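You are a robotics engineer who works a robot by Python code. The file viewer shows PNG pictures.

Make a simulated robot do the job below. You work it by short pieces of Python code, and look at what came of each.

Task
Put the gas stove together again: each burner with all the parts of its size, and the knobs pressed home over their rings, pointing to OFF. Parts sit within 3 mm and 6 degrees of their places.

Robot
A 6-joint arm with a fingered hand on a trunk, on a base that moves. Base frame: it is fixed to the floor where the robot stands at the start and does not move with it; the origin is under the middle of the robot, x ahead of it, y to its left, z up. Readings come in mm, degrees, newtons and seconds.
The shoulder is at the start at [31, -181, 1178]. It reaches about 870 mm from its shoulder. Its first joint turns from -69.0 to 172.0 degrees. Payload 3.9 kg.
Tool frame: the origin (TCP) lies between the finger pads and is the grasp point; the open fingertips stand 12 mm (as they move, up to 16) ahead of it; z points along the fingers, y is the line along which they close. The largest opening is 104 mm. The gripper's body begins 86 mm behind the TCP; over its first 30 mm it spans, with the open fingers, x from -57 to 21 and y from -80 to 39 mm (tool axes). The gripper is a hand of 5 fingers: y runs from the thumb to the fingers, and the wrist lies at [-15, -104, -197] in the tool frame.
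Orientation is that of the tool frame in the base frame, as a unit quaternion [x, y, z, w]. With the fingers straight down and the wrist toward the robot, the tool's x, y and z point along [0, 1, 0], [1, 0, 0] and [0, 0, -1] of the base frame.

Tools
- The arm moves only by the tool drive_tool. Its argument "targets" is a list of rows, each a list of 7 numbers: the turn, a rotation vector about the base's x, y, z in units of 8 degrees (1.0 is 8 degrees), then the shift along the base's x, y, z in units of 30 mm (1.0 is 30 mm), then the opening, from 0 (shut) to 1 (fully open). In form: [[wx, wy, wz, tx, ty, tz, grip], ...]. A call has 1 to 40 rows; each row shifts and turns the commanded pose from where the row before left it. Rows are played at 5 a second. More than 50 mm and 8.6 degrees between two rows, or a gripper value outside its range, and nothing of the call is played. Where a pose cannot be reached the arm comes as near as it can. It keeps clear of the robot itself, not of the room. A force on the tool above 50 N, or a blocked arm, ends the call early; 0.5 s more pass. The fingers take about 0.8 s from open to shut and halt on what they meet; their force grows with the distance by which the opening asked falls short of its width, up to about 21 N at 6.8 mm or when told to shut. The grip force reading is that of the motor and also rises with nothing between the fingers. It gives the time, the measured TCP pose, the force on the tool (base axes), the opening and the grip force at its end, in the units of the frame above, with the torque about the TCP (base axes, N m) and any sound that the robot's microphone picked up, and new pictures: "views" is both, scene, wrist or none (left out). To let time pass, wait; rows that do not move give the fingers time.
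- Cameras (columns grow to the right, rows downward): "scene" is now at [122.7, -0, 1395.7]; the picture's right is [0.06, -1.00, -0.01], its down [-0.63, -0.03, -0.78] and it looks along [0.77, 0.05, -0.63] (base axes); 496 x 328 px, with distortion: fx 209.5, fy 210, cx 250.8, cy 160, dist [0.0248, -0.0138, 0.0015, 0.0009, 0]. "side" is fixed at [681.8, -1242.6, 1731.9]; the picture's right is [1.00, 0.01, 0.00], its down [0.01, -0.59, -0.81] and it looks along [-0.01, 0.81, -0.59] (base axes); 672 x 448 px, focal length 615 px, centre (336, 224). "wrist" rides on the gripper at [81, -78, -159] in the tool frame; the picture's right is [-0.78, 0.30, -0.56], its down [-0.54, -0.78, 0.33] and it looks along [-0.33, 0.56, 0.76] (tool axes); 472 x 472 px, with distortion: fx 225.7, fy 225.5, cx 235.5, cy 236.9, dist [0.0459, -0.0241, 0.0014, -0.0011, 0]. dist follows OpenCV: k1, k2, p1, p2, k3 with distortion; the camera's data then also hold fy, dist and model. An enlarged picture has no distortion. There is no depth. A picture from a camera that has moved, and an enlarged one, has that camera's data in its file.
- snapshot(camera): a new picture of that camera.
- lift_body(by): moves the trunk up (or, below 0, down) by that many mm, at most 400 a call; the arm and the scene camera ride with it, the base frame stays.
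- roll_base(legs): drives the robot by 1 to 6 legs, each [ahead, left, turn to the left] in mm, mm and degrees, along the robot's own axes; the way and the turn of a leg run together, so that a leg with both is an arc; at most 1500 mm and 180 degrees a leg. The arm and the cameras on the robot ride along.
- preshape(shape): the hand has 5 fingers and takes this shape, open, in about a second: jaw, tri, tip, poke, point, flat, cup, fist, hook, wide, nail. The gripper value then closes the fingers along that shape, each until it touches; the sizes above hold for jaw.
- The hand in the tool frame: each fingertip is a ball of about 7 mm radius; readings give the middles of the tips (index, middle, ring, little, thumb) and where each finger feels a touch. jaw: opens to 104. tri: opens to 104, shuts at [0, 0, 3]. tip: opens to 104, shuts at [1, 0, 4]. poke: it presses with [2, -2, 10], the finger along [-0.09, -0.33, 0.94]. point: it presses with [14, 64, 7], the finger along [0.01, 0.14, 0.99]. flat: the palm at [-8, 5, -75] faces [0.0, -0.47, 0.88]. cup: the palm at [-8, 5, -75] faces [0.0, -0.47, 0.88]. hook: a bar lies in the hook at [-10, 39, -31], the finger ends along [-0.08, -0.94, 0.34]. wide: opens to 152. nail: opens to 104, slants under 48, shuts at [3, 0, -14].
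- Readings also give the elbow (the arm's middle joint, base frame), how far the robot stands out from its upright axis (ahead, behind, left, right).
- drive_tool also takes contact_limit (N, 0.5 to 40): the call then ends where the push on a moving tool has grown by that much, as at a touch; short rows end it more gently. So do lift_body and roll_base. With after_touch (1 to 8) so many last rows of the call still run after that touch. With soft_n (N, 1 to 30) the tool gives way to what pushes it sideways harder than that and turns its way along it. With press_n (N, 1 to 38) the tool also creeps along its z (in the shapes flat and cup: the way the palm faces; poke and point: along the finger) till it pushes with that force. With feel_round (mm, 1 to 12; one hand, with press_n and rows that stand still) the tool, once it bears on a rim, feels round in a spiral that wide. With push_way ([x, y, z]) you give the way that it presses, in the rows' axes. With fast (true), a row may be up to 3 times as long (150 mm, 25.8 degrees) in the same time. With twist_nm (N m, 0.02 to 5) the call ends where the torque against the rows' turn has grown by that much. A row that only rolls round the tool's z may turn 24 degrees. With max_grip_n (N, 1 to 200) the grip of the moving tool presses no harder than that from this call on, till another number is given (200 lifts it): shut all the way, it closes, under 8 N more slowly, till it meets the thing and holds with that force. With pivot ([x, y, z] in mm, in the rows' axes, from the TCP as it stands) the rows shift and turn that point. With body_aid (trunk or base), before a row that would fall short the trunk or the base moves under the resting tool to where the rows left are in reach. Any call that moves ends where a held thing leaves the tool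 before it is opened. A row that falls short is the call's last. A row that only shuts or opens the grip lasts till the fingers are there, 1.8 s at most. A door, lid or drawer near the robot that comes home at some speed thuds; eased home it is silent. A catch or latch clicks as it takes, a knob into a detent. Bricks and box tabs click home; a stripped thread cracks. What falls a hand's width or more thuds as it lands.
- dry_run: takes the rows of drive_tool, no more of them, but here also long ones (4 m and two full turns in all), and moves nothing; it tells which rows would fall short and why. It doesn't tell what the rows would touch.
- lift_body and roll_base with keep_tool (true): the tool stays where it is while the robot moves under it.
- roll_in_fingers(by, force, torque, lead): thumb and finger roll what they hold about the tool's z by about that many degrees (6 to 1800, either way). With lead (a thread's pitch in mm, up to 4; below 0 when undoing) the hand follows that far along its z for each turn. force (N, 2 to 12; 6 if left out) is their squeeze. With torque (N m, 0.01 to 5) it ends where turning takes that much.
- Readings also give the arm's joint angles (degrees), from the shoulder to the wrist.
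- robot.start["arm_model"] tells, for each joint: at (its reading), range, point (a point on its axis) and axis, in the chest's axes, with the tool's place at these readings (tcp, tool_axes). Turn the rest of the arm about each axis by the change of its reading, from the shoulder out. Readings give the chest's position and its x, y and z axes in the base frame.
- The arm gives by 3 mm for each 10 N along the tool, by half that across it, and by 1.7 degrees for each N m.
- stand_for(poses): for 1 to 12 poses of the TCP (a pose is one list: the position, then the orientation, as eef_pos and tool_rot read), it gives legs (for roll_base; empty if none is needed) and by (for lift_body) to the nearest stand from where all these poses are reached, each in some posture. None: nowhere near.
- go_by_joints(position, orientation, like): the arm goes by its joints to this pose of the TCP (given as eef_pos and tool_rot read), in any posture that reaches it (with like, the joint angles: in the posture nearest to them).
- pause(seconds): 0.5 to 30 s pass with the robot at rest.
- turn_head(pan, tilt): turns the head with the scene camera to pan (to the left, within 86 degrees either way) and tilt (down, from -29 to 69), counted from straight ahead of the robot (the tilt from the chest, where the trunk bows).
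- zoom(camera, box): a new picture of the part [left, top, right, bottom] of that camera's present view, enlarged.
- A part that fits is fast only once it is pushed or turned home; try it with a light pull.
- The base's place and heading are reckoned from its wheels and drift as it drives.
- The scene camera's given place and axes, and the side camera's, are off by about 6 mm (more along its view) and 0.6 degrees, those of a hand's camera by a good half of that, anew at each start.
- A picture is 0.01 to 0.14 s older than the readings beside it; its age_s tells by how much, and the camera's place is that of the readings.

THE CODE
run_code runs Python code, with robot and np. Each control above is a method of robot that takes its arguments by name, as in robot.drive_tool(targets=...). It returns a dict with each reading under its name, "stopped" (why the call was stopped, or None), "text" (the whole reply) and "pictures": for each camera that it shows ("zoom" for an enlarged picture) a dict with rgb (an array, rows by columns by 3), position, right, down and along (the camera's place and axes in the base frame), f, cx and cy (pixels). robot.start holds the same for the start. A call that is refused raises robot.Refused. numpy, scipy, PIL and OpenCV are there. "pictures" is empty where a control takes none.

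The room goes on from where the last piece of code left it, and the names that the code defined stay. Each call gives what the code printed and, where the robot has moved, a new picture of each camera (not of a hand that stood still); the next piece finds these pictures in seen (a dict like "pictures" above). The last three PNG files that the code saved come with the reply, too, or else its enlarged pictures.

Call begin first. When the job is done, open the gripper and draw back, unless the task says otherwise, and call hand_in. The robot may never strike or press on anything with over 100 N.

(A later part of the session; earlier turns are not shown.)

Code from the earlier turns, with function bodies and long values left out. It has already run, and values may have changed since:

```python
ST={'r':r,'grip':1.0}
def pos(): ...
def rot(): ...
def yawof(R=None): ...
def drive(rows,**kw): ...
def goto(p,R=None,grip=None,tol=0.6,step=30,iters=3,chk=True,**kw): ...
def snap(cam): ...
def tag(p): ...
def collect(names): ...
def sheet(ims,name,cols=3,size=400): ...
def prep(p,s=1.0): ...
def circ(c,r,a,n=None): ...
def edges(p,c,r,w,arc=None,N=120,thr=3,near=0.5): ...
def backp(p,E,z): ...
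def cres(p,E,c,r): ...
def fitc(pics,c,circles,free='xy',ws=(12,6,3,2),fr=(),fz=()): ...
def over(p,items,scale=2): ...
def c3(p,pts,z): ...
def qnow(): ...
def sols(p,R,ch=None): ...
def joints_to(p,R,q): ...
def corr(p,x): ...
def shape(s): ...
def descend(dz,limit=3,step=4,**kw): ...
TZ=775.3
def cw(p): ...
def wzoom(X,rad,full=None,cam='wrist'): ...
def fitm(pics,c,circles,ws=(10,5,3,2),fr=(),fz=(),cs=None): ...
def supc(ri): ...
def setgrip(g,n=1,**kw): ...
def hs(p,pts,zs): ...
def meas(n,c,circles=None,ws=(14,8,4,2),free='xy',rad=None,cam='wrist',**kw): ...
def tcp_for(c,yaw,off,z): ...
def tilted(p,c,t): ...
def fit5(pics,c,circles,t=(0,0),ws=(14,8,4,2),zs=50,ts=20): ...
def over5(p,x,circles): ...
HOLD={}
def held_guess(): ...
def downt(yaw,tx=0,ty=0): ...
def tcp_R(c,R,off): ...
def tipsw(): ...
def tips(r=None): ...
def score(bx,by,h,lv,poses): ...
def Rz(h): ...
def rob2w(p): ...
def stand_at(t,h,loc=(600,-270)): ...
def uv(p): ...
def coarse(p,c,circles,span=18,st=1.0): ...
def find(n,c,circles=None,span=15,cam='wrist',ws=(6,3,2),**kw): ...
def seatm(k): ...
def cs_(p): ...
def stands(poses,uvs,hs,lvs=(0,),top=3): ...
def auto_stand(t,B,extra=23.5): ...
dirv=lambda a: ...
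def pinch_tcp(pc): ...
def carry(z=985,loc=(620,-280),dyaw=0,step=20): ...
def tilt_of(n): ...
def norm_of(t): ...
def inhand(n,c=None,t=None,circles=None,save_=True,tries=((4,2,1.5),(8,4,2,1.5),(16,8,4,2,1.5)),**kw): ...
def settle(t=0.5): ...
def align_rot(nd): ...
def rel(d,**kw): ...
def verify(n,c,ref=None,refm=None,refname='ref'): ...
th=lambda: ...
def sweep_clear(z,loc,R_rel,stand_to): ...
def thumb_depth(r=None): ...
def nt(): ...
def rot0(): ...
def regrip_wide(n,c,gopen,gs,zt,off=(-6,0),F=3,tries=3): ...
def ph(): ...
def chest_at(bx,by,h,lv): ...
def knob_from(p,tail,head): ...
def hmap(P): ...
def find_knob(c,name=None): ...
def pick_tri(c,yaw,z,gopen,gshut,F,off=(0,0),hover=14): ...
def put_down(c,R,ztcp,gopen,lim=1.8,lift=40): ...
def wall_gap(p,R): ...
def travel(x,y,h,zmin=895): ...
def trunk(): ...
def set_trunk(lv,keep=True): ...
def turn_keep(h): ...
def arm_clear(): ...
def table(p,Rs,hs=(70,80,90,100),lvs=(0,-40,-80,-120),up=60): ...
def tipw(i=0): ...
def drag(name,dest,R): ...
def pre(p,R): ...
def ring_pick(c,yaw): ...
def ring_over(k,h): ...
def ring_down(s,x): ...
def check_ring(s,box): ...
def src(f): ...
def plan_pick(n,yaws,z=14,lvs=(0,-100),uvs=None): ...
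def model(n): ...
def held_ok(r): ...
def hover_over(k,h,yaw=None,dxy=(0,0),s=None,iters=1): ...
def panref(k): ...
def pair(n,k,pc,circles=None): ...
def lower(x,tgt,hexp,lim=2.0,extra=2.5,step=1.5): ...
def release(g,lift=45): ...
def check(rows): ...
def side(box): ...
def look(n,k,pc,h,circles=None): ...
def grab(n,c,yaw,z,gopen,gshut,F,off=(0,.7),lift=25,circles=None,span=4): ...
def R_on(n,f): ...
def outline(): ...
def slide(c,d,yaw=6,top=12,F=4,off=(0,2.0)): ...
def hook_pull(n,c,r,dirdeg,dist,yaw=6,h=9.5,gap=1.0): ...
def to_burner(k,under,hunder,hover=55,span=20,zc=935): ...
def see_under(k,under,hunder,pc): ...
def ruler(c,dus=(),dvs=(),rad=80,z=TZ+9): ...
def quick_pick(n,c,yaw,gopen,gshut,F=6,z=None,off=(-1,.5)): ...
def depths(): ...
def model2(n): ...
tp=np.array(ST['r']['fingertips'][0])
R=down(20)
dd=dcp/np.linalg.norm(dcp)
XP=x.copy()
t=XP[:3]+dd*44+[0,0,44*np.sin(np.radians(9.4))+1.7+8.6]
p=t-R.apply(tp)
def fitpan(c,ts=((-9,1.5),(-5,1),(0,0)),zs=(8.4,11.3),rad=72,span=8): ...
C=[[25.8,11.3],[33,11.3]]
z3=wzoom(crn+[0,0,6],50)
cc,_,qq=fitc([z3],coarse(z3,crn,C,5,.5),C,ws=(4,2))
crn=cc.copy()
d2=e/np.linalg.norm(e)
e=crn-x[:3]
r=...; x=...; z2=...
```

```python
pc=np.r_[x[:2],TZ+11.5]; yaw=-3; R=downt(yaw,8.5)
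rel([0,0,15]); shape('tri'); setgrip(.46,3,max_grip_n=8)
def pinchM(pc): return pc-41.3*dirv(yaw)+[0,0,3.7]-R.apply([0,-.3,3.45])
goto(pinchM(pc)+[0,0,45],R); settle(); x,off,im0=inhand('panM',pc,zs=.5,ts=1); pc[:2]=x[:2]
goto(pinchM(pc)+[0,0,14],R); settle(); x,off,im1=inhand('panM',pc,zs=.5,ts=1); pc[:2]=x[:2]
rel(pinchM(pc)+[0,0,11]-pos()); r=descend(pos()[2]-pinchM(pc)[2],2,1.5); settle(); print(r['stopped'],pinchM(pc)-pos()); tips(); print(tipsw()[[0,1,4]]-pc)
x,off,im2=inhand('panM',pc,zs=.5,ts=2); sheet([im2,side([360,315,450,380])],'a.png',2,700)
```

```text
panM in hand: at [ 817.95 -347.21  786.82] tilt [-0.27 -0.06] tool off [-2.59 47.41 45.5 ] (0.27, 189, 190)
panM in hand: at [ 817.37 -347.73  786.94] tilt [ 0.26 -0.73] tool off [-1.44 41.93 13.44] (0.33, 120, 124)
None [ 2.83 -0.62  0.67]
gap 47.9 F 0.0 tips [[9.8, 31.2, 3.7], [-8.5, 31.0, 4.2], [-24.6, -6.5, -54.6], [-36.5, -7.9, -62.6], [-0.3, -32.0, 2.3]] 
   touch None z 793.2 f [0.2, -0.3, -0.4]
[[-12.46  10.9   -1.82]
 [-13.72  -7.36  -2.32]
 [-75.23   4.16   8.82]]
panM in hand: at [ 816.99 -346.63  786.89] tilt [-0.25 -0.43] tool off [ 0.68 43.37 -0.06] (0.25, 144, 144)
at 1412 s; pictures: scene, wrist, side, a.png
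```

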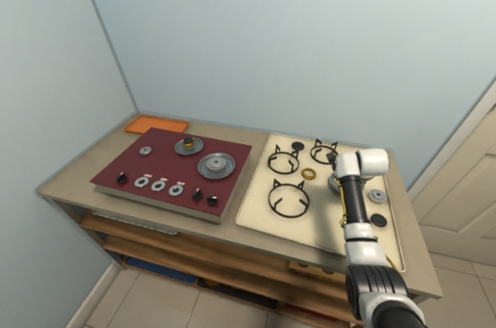

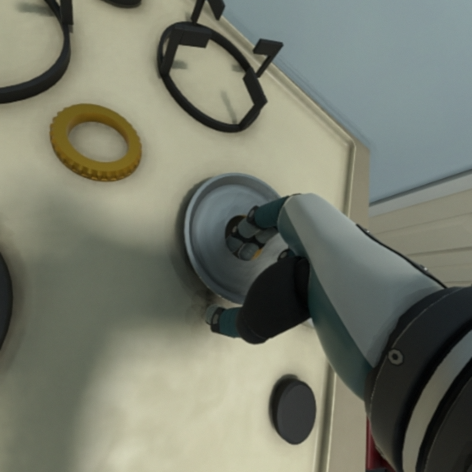

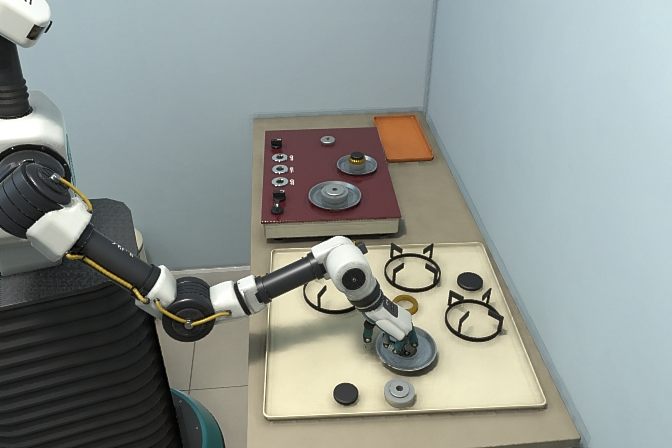

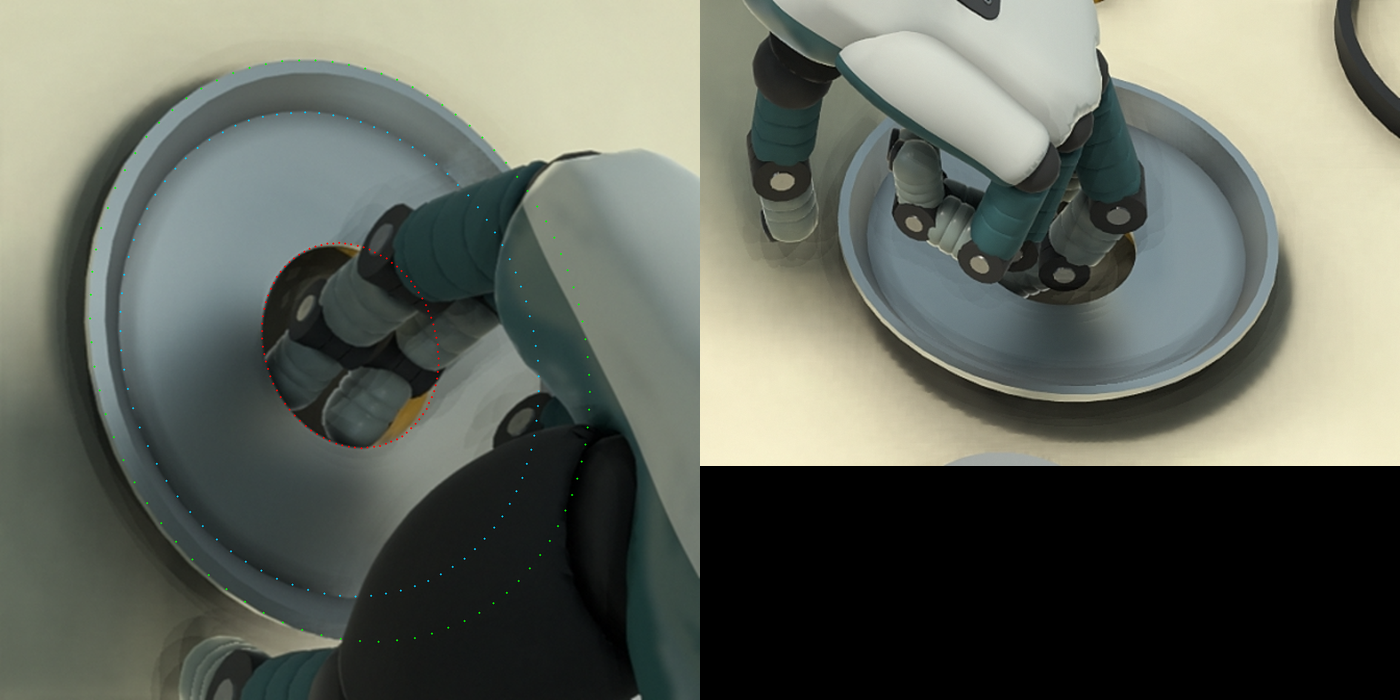

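```python
rel([2,-.3,0])
r=drive([[0,0,0,0,0,0,g] for g in (.43,.40,.36,.32,.28,.28,.28)],max_grip_n=8); r=settle(.5); tips(); print(r['mean force'],tipsw()[[0,1,4]]-pc)
x,off,im1=inhand('panM',pc,zs=.5,ts=2)
if nt()>=3:
    r=drive([[0,0,0,-.3/30,0,1.6/30,ST['grip']]]*6); r=settle(.5); tips(); x,off,im1=inhand('panM',zs=1.5,ts=5); print(HOLD['n'])
    for i in range(3):
        r=rel([0,0,12],step=12); r=rel([8,8,-6],step=14); r=rel([-8,-8,-6],step=14)
        if r['stopped']: break
        r=settle(2); print(depths(),r['finger_gap'],r['grasp_force'],r['mean force']); x,off,im1=inhand('panM',zs=1.5,ts=5); print(HOLD['n'])
sheet([im1,side([360,305,450,380])],'a.png',2,700)
```

```text
gap 38.5 F 8.3 tips [[7.6, 27.1, 4.2], [-8.1, 26.9, 3.6], [-24.6, -4.8, -64.4], [-37.2, -5.9, -70.3], [0.8, -25.6, 2.7]] 
   touch [[10.3, 20.7, 3.8], [-10.1, 21.6, 3.8], None, None, [0.8, -21.6, 2.0]] z 794.4 f [0.4, -1.2, -0.3]
[0.62, -0.42, 0.25] [[-14.99   7.6   -0.46]
 [-15.94  -8.07   0.18]
 [-67.21   3.62   8.61]]
panM in hand: at [ 817.17 -346.32  786.89] tilt [-0.19 -0.07] tool off [ 2.21 41.96  1.49] (0.29, 131, 131)
gap 38.5 F 8.0 tips [[7.9, 25.9, 4.2], [-9.4, 27.0, 4.0], [-25.5, -5.3, -64.9], [-37.2, -5.9, -70.3], [0.8, -25.6, 2.7]] 
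   touch [[10.3, 20.3, 3.6], [-10.8, 22.3, 4.3], None, None, [1.6, -19.8, 0.7]] z 803.7 f [0.3, 0.4, -1.5]
panM in hand: at [ 813.46 -345.44  795.79] tilt [-0.2   2.05] tool off [ 1.87 39.95  2.07] (0.33, 134, 134)
[ 0.01 -0.11 -0.99]
[-0.2, -1.4, None, None, 1.6] 38.5 7.9 [0.04, 0.19, -0.64]
panM in hand: at [ 812.96 -344.7   795.72] tilt [-0.73  2.22] tool off [ 1.7  39.93  2.55] (0.31, 138, 139)
[ 0.02 -0.11 -0.99]
[10.0, None, None, None, None] 23.9 0.8 [0.24, 0.02, -0.29]
panM in hand: at [ 814.16 -344.92  796.1 ] tilt [-4.47  7.08] tool off [ 1.29 42.54  2.42] (0.37, 50, 53)
[ 0.08 -0.04 -1.  ]
STOPPED: stopped in row 1: the held thing left the tool; the commanded pose is now the measured one
[None, None, None, None, None] 29.7 0.1 [0.03, 0.0, -0.06]
panM in hand: at [ 811.49 -344.49  795.7 ] tilt [-6.19 13.28] tool off [ 2.33 38.95  2.28] (0.31, 127, 131)
[ 0.11  0.07 -0.99]
at 1430 s; pictures: scene, wrist, side, a.png
```

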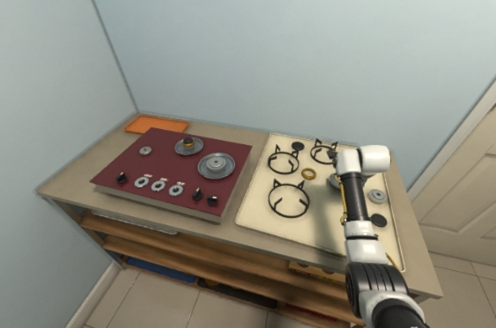

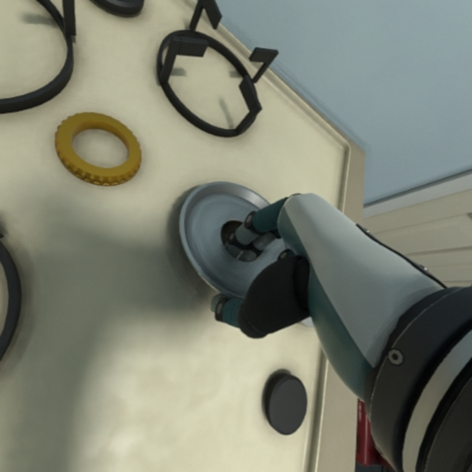

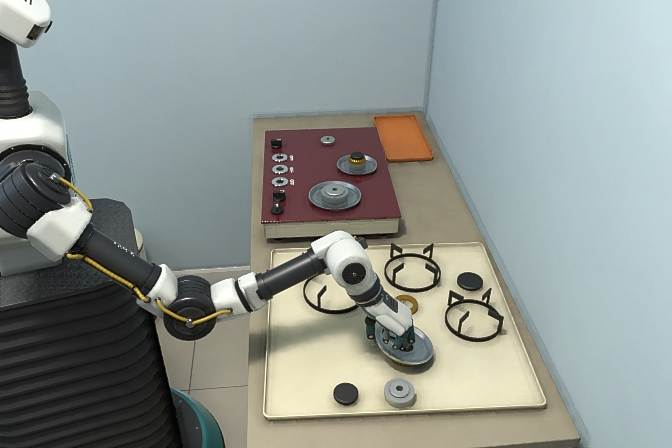

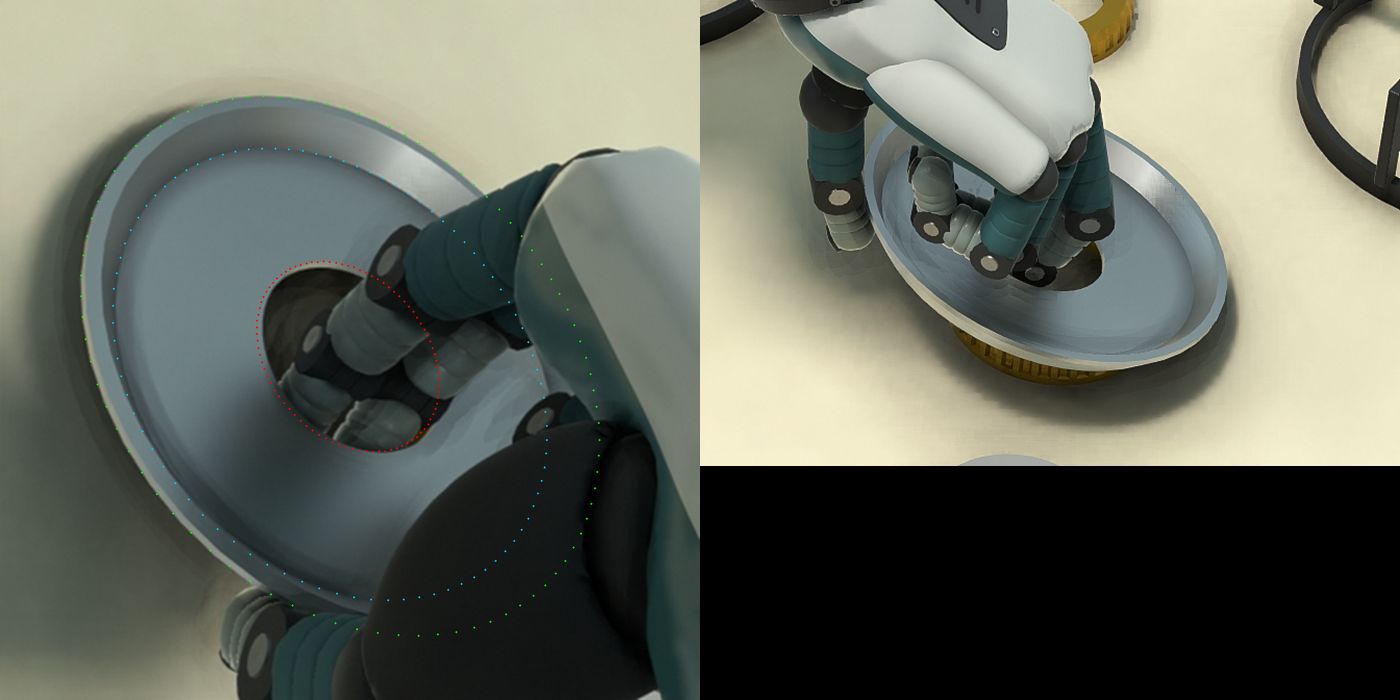

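```python
r=rel([2,0,-9],step=1.5,contact_limit=2.5); print(r['stopped'],pos()); tips()
r=drive([[0,0,0,0,0,0,g] for g in (.32,.36,.40,.44,.47,.47)]); settle(); tips()
x,z2=fitpan([816,-346,TZ+11],ts=((0,0),(0,5)),zs=(11.3,)); print(tipsw()[[0,1,4]]-x[:3])
sheet([over5(z2,x,model('panM')),side([360,305,450,380])],'a.png',2,700)
```

```text
STOPPED: stopped in row 6: the force on the tool changed by as much as was asked; the commanded pose now lies on the row's line, as far along as the tool got
stopped in row 6: the force on the tool changed by as much as was asked; the commanded pose now lies on the row's line, as far along as the tool got [ 774.6 -344.4  801.6]
gap 30.9 F 0.1 tips [[9.1, 22.6, 3.9], [-8.9, 21.9, 3.6], [-25.8, -7.5, -56.1], [-37.3, -8.3, -63.1], [-0.4, -22.3, 3.1]] 
   touch None z 801.6 f [-1.5, -0.1, 0.0]
gap 48.7 F 0.1 tips [[9.1, 30.7, 3.8], [-9.2, 32.4, 4.2], [-25.8, -7.5, -56.1], [-37.3, -8.3, -63.1], [-0.5, -31.8, 2.7]] 
   touch None z 801.7 f [1.1, -0.6, 0.1]
(173, array([ 813.84, -345.39,  787.52,   -0.64,    0.07]), (0.28, 173, 188))
[[ -8.77   7.09   5.62]
 [ -8.11 -11.27   5.04]
 [-70.76   0.76  16.44]]
at 1434 s; pictures: scene, wrist, side, a.png
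```

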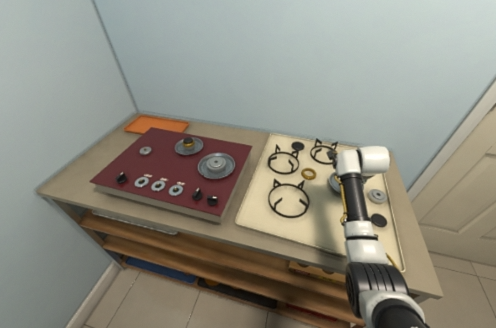

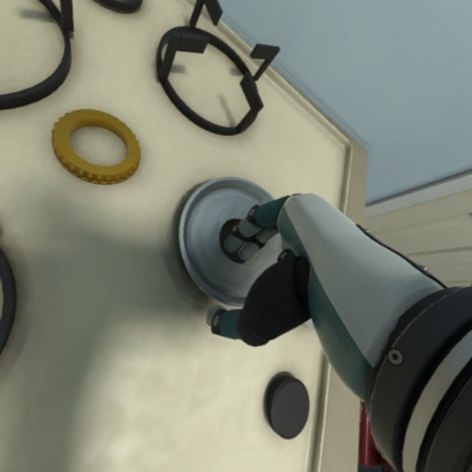

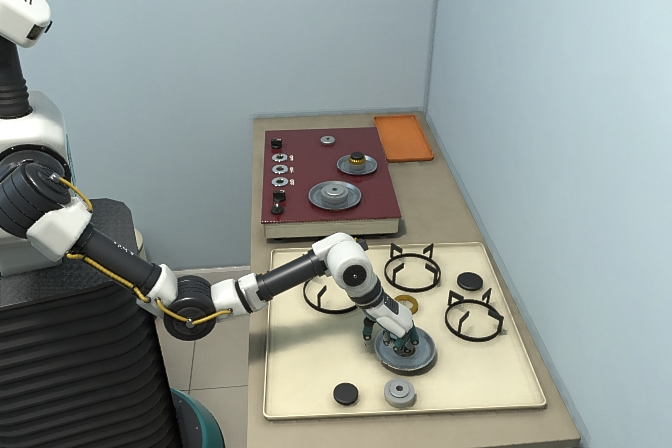

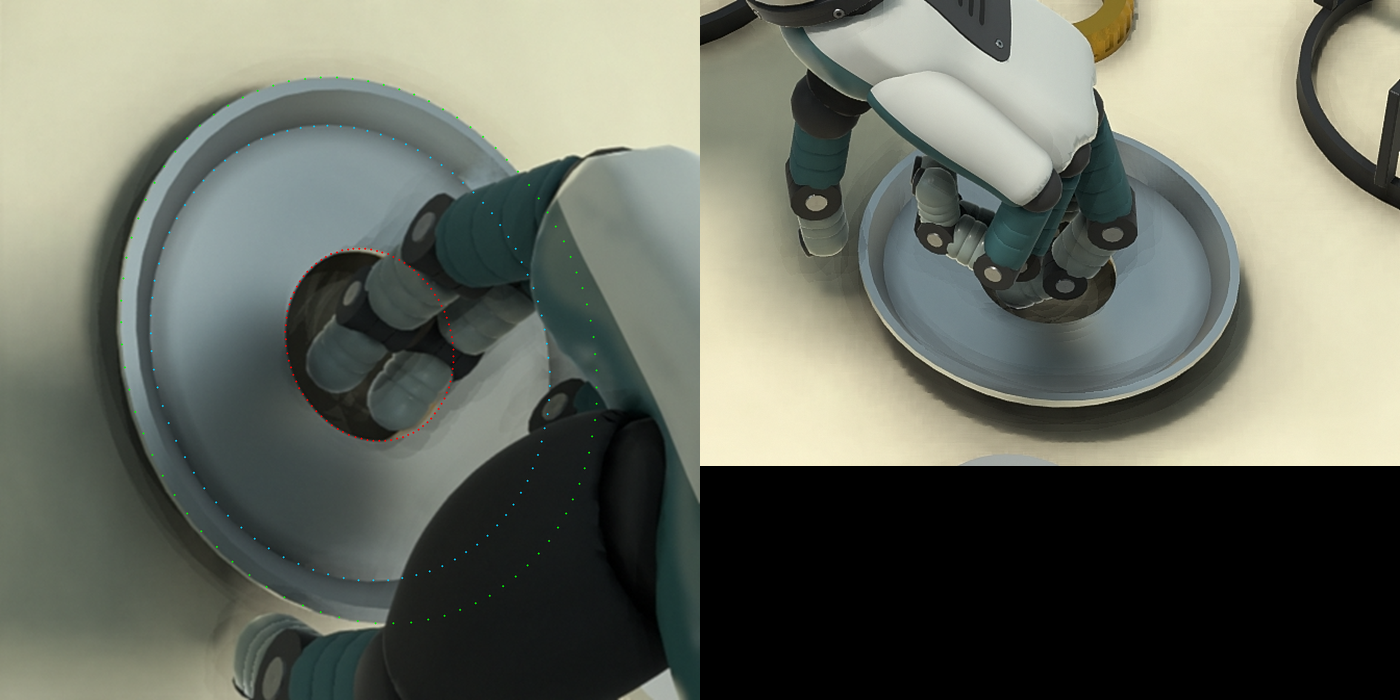

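```python
pc=np.r_[x[:2],TZ+11.6]; R=downt(yaw,11.5)
def pinchM(pc): return pc-41.0*dirv(yaw)+[0,0,4.9]-R.apply([0,-.3,3.3])
def heights(x):
    n=norm_of(x[3:]); T=tipsw()[[0,1,4]]-x[:3]; h=T@n; return h.round(1),np.linalg.norm(T-np.outer(h,n),axis=1).round(1)
goto(pinchM(pc)+[0,0,8],R,iters=3); settle(); x,off,im1=inhand('panM',pc,zs=.5,ts=1); pc[:2]=x[:2]
rel(pinchM(pc)+[0,0,6]-pos()); r=descend(pos()[2]-pinchM(pc)[2],2,1.5); settle(); e=pinchM(pc)-pos(); print(r['stopped'],e)
if np.linalg.norm(e)>.7: rel(e); settle()
x,off,im1=inhand('panM',pc,zs=.5,ts=1); print(heights(x),off)
r=drive([[0,0,0,0,0,0,g] for g in (.43,.40,.37,.33,.28,.2,.2,.2)],max_grip_n=5); r=settle(.5); tips(); print(r['mean force'])
x,off,im1=inhand('panM',pc,zs=.5,ts=2); print(heights(x),depths())
sheet([im1,side([360,305,450,380])],'a.png',2,700)
```

```text
panM in hand: at [ 814.33 -344.9   786.96] tilt [-0.25 -0.07] tool off [ 0.19 43.14  7.97] (0.27, 146, 146)
None [-0.07  0.09  0.47]
panM in hand: at [ 813.81 -345.01  786.86] tilt [-0.19  0.08] tool off [-0.04 40.2  -0.35] (0.31, 152, 152)
(array([-2.1, -3. , 11.2]), array([13.7, 12.5, 71.2])) [-0.04 40.2  -0.35]
gap 40.4 F 5.1 tips [[8.2, 26.7, 3.8], [-8.5, 26.5, 3.7], [-25.4, -6.7, -64.1], [-37.2, -6.0, -69.1], [0.3, -27.2, 2.3]] 
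   touch [[11.0, 22.5, 4.2], [-10.9, 22.4, 3.7], None, None, [-0.5, -20.9, 2.3]] z 794.5 f [-0.4, 0.1, 0.3]
[-0.09, -0.03, 0.32]
panM in hand: at [ 814.27 -344.73  786.95] tilt [-0.58 -0.49] tool off [ 0.26 40.61 -0.41] (0.24, 129, 129)
(array([-1.2, -1.2, 11.2]), array([16.5, 17.1, 66.9])) [-0.4, 0.0, None, None, 0.0]
at 1441 s; pictures: scene, wrist, side, a.png
```

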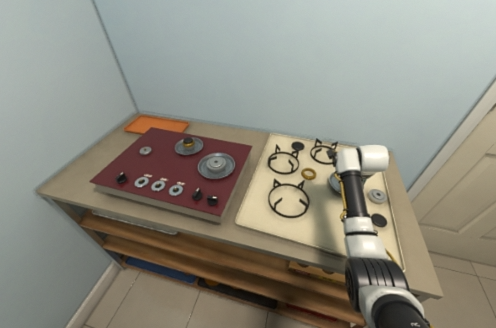

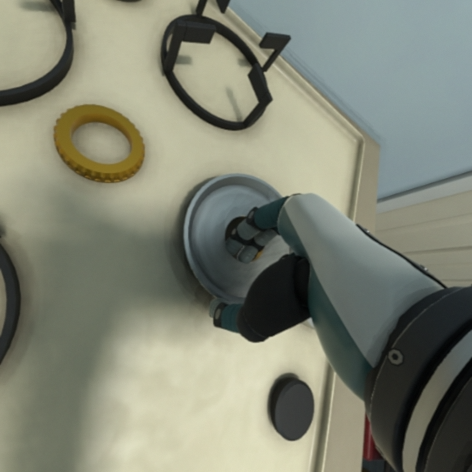

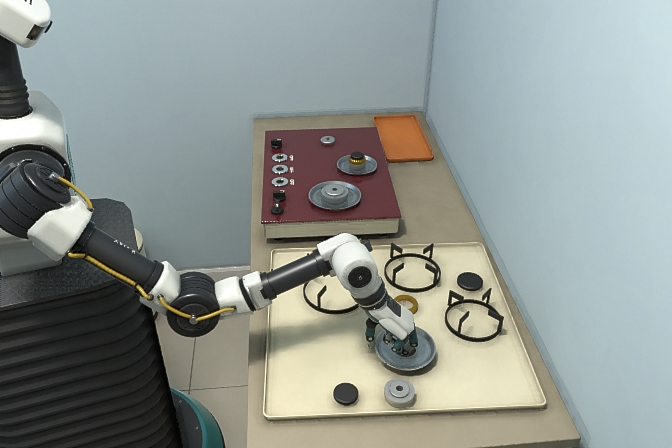

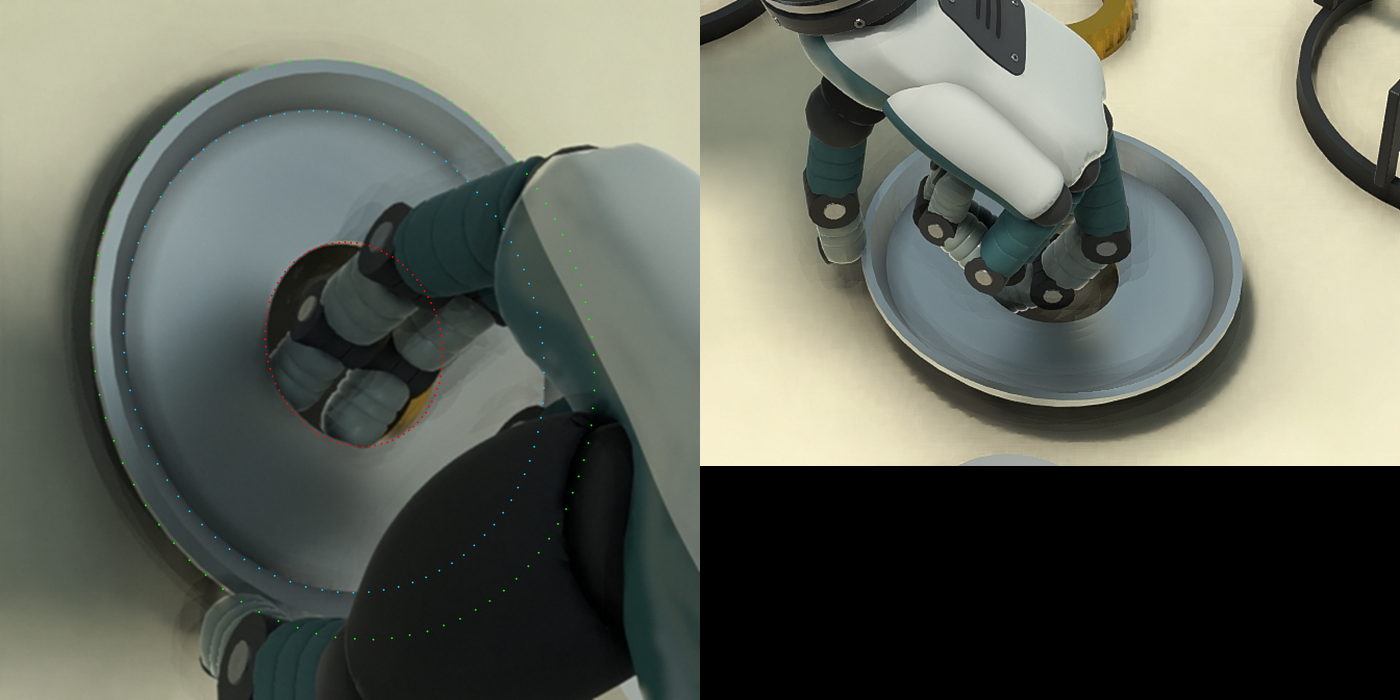

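```python
r=drive([[0,0,0,0,0,1.6/30,ST['grip']]]*6); r=settle(.5); x,off,im1=inhand('panM',zs=1.5,ts=5); print(heights(x),depths(),HOLD['n'])
g=ST['grip']; pv=list(map(float,rot().apply(HOLD['off'])))
for i in range(4):
    r=drive([[0,0,0,0,0,.4,g],[0,0,.6,0,0,0,g],[0,0,.6,0,0,0,g],[0,0,-.6,0,0,0,g],[0,0,-.6,0,0,0,g],[0,0,0,.3,.3,-.2,g],[0,0,0,-.3,-.3,-.2,g]])
    if r['stopped']: break
    r=settle(1.5); x,off,im1=inhand('panM',zs=1.5,ts=5); print(ST['r']['time_s'],heights(x),depths(),HOLD['n'],r['finger_gap'],r['grasp_force'])
    if nt()<3: break
sheet([im1,side([360,305,450,380])],'a.png',2,700)
```

```text
panM in hand: at [ 813.55 -343.5   795.76] tilt [-0.1   2.17] tool off [ 0.41 39.87 -0.08] (0.27, 129, 129)
(array([-1.7, -1.6,  7.8]), array([15.7, 16.4, 65.6])) [-1.8, -0.7, None, None, 0.7] [ 0.01 -0.16 -0.99]
panM in hand: at [ 813.79 -342.86  794.51] tilt [0.22 2.91] tool off [ 1.09 40.27  0.35] (0.32, 143, 143)
1446.3 (array([-1.4, -1.2,  7.5]), array([15.6, 17.1, 66. ])) [-1.0, -0.5, None, None, 0.8] [-0.   -0.15 -0.99] 40.2 4.8
panM in hand: at [ 814.43 -344.29  794.  ] tilt [-0.34  3.25] tool off [ 0.21 40.77  0.3 ] (0.29, 131, 131)
1449.7 (array([-1.3, -1.4,  7.3]), array([16.5, 17. , 66.5])) [-2.0, -0.1, None, None, 0.7] [ 0.01 -0.15 -0.99] 40.2 5.1
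panM in hand: at [ 814.06 -343.92  795.06] tilt [-0.91  2.88] tool off [ 0.11 40.95  0.69] (0.29, 137, 138)
1453.3 (array([-0.4, -1.1,  7.3]), array([17.6, 16.7, 66.7])) [-1.6, 0.3, None, None, 1.8] [ 0.01 -0.15 -0.99] 38.4 5.5
panM in hand: at [ 815.32 -346.21  794.17] tilt [-0.79  3.13] tool off [-0.58 41.03  1.44] (0.29, 125, 125)
1456.6 (array([ 0.4, -0.2,  8.1]), array([17.9, 16.4, 66.7])) [-0.9, -1.0, None, None, 1.0] [ 0.01 -0.15 -0.99] 38.2 4.8
at 1457 s; pictures: scene, wrist, side, a.png
```

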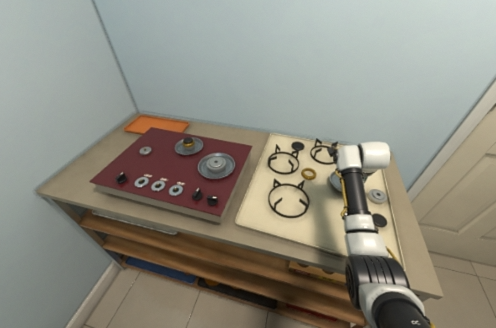

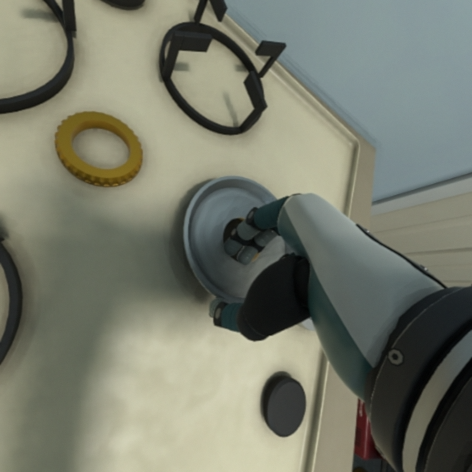

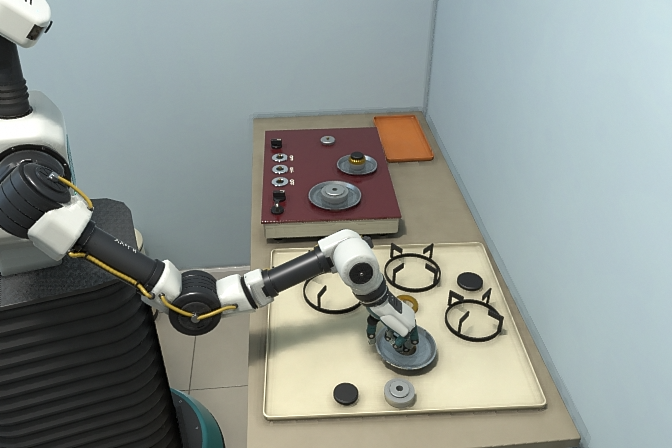

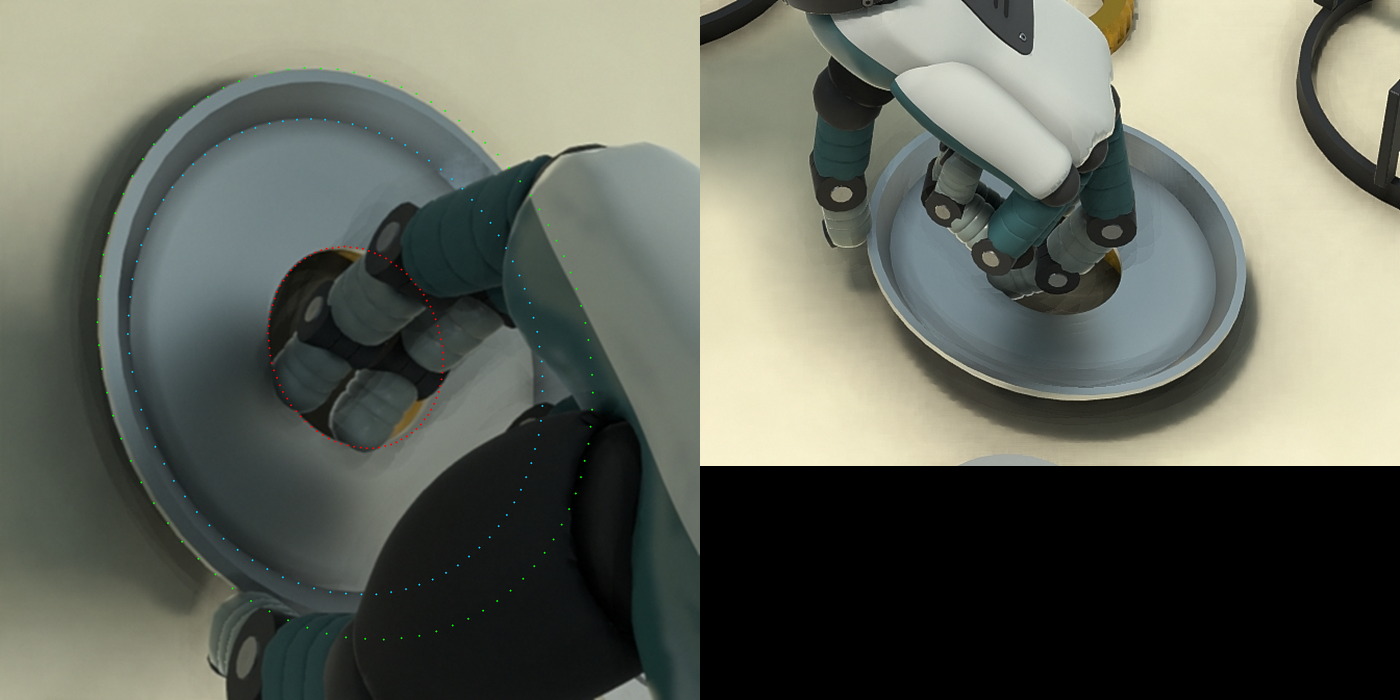

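```python
r=descend(12,1.5,1.5); r=drive([[0,0,0,0,0,0,g] for g in (.38,.42,.46,.46,.46)]); rel([0,0,2]); settle()
x,z2=fitpan([815,-345,TZ+11],ts=((0,0),),zs=(11.3,))
pc=np.r_[x[:2],TZ+11.6]; R=downt(yaw,15.0)
def pinchM(pc): return pc-41.0*dirv(yaw)+[0,0,4.3]-R.apply([0,-.3,3.3])
def gripB(pc):
    goto(pinchM(pc)+[0,0,7],R,iters=3); settle(); x,off,im1=inhand('panM',pc,zs=.5,ts=1); pc[:2]=x[:2]
    rel(pinchM(pc)+[0,0,5]-pos()); r=descend(pos()[2]-pinchM(pc)[2],2,1.5); settle(); e=pinchM(pc)-pos(); print(r['stopped'],e)
    if r['stopped']: e[2]=0
    if np.linalg.norm(e)>.7: rel(e); settle()
    x,off,im1=inhand('panM',pc,zs=.5,ts=1); print(heights(x),off); tips()
    r=drive([[0,0,0,0,0,0,g] for g in (.43,.40,.37,.33,.28,.2,.2,.2)],max_grip_n=5); r=settle(.5); tips(); print(r['mean force'])
    x,off,im1=inhand('panM',pc,zs=.5,ts=2); print(heights(x),depths()); return x,im1
x,im1=gripB(pc)
sheet([im1,side([360,305,450,380])],'a.png',2,700)
```

```text
(159, array([ 814.42, -344.35,  786.84,   -0.73,   -0.02]), (0.3, 159, 178))
panM in hand: at [ 814.93 -343.58  787.05] tilt [-0.04 -0.52] tool off [-0.17 42.65  3.63] (0.27, 132, 134)
None [ 0.33  0.3  -0.49]
panM in hand: at [ 814.06 -344.75  787.  ] tilt [-0.02 -0.22] tool off [-1.12 40.02 -2.86] (0.27, 136, 141)
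(array([-3.4, -5. , 13.4]), array([14.2, 12.6, 70.9])) [-1.12 40.02 -2.86]
gap 46.9 F 0.0 tips [[8.6, 31.0, 3.3], [-8.4, 31.4, 4.7], [-25.3, -7.2, -56.6], [-36.0, -8.8, -63.1], [0.7, -31.9, 3.2]] 
   touch None z 794.8 f [0.2, 0.2, -0.2]
gap 39.1 F 5.3 tips [[8.7, 25.9, 4.0], [-9.1, 26.1, 4.4], [-25.7, -5.7, -64.0], [-37.4, -5.8, -70.1], [0.1, -25.5, 3.2]] 
   touch [[10.6, 24.1, 1.3], [-10.4, 22.1, 1.2], None, None, [-1.2, -20.1, 2.2]] z 794.5 f [0.6, -1.1, -0.4]
[0.19, -0.35, 0.01]
panM in hand: at [ 816.52 -345.05  787.11] tilt [-0.38 -1.08] tool off [-1.19 42.29 -3.98] (0.36, 122, 132)
(array([-2.9, -3.5, 12.4]), array([20.5, 19.5, 67. ])) [2.7, 3.2, None, None, 1.0]
at 1469 s; pictures: scene, wrist, side, a.png
```

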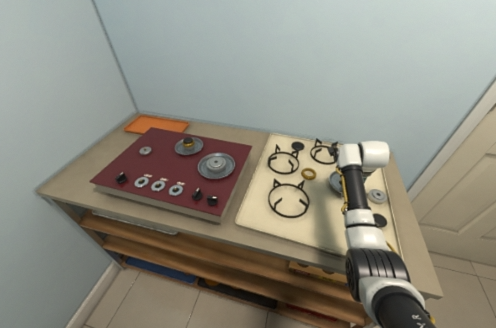

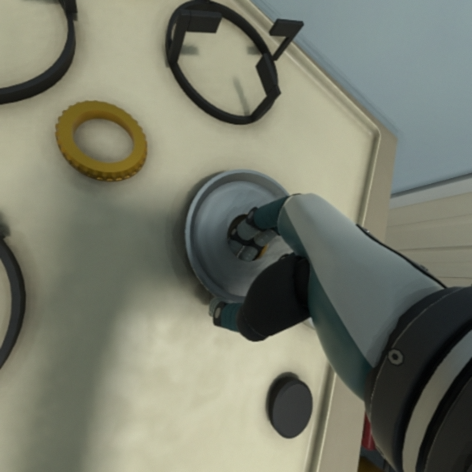

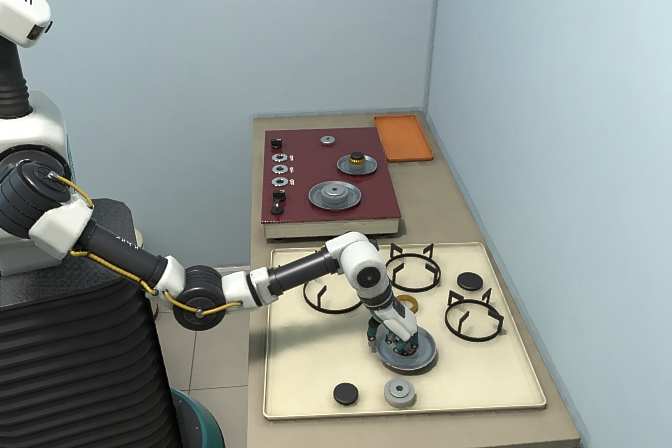

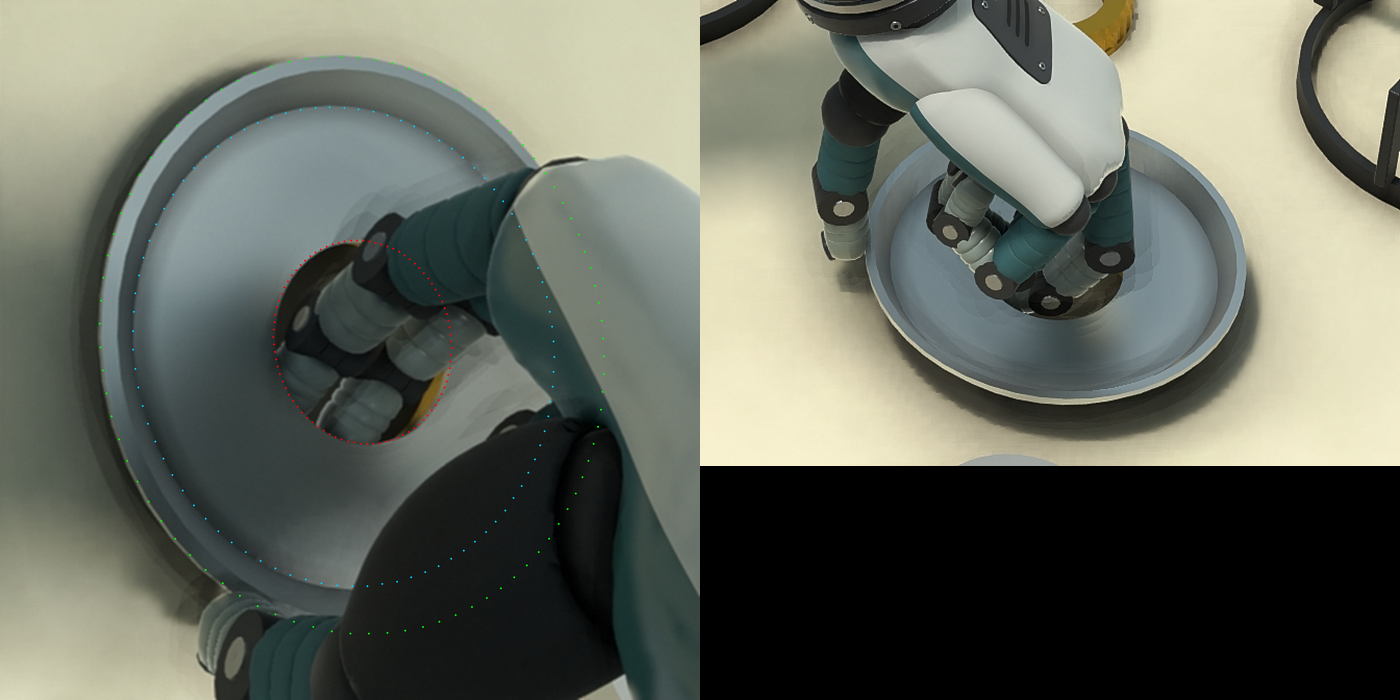

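```python
r=drive([[0,0,0,0,0,1.6/30,ST['grip']]]*7); r=settle(.7); x,off,im1=inhand('panM',zs=1.5,ts=5); print(heights(x),depths(),HOLD['n'],r['mean force'],r['finger_gap'])
g=ST['grip']
for i in range(3):
    r=drive([[0,0,0,0,0,.4,g],[0,0,.6,0,0,0,g],[0,0,.6,0,0,0,g],[0,0,-.6,0,0,0,g],[0,0,-.6,0,0,0,g],[0,0,0,.3,.3,-.2,g],[0,0,0,-.3,-.3,-.2,g]])
    if r['stopped']: break
    r=settle(1.5); x,off,im1=inhand('panM',zs=1.5,ts=5); print(ST['r']['time_s'],heights(x),depths(),HOLD['n'],r['finger_gap'],r['grasp_force'])
    if nt()<3: break
sheet([im1,side([360,305,450,380])],'a.png',2,700)
```

```text
panM in hand: at [ 816.58 -344.31  798.72] tilt [ 0.81 -2.22] tool off [-0.95 41.98 -4.52] (0.21, 119, 121)
(array([-3.4, -3.6, 13. ]), array([20.3, 19.6, 66.7])) [4.2, 3.2, None, None, 1.6] [-0.01 -0.3  -0.95] [0.14, -0.21, -0.9] 39.1
STOPPED: stopped in row 4: the held thing left the tool; the commanded pose is now the measured one
at 1473 s; pictures: scene, wrist, side, a.png
```

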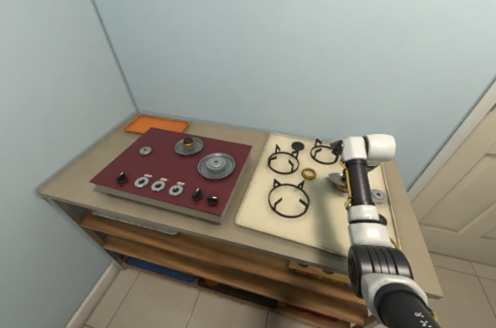

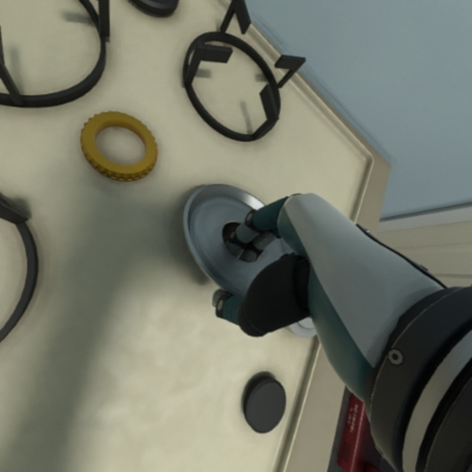

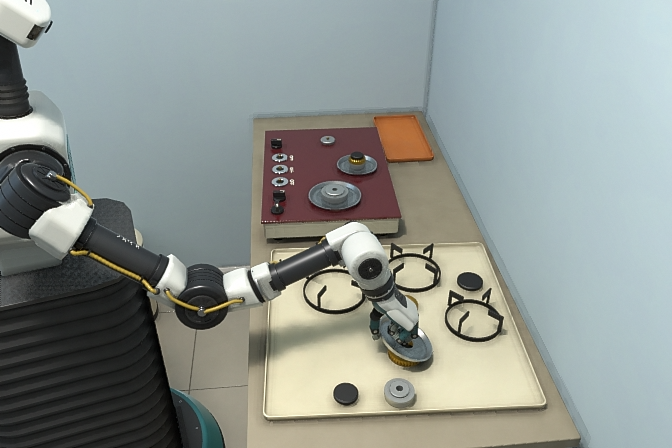

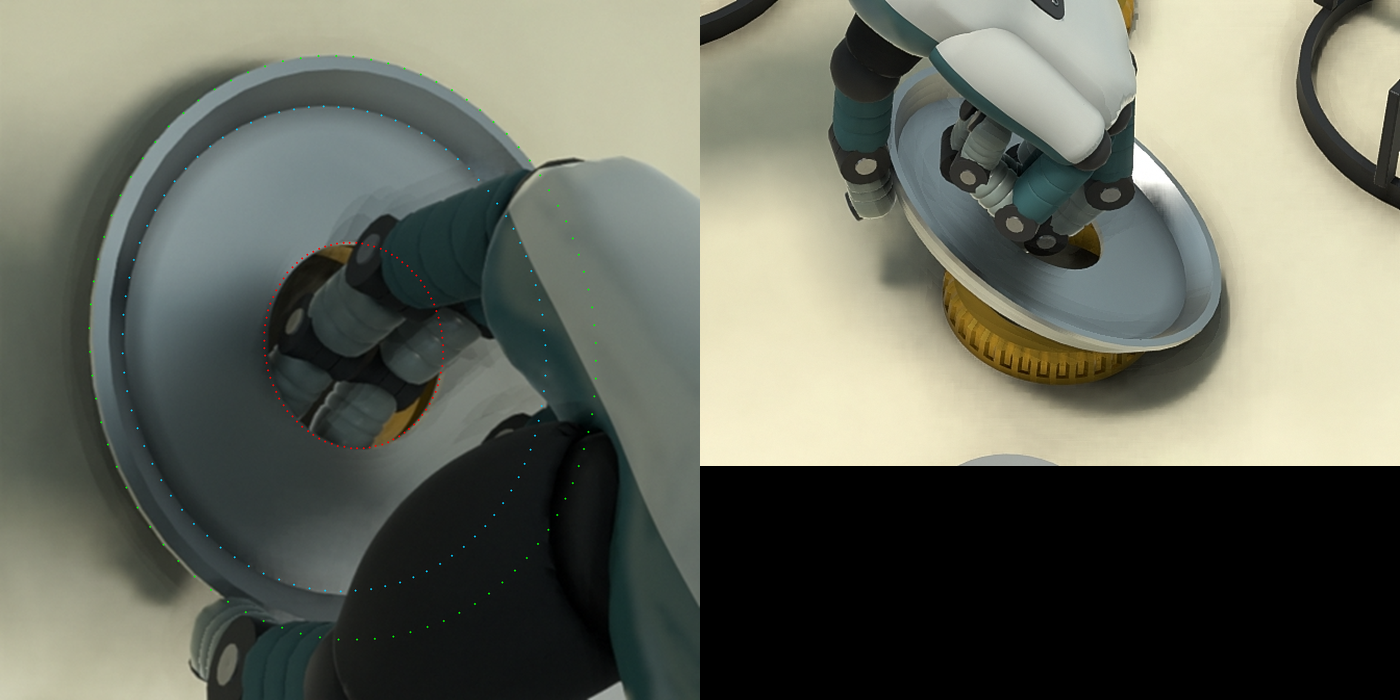

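```python
tips(); print(yawof())
goto(np.r_[pinchM(pc)[:2]+[1,0],pos()[2]-4],R,iters=0,chk=False,step=4)
r=descend(pos()[2]-pinchM(pc)[2]-5,1.5,1.5); print(r['stopped'] is not None,pos()-pinchM(pc))
r=drive([[0,0,0,0,0,0,g] for g in (.26,.32,.36,.40,.44,.47,.47)]); settle(); tips()
x,z2=fitpan([816,-346,TZ+11],ts=((0,0),(0,5)),zs=(11.3,)); print(heights(x))
sheet([over5(z2,x,model('panM')),side([360,305,450,380])],'a.png',2,700)
```

```text
gap 30.2 F 5.2 tips [[8.9, 22.4, 2.9], [-8.6, 20.6, 2.9], [-25.7, -5.7, -64.0], [-37.4, -5.8, -70.1], [1.0, -18.2, 2.0]] 
   touch [[11.2, 17.7, -2.4], [-10.3, 19.2, -3.1], None, None, [0.1, -19.7, -17.4]] z 817.4 f [-0.2, -0.1, -1.1]
3.203644238097261
True [0.37 0.1  7.09]
gap 48.6 F 0.0 tips [[9.4, 31.6, 3.7], [-8.9, 30.9, 4.1], [-24.6, -7.1, -55.8], [-37.5, -7.7, -62.4], [0.2, -32.8, 2.6]] 
   touch None z 801.2 f [-0.1, 0.1, -0.4]
(166, array([ 816.36, -341.02,  788.  ,   -0.84,   -0.12]), (0.31, 166, 183))
(array([ 1.7,  1.2, 19.2]), array([13. , 16.9, 73.2]))
at 1479 s; pictures: scene, wrist, side, a.png
```

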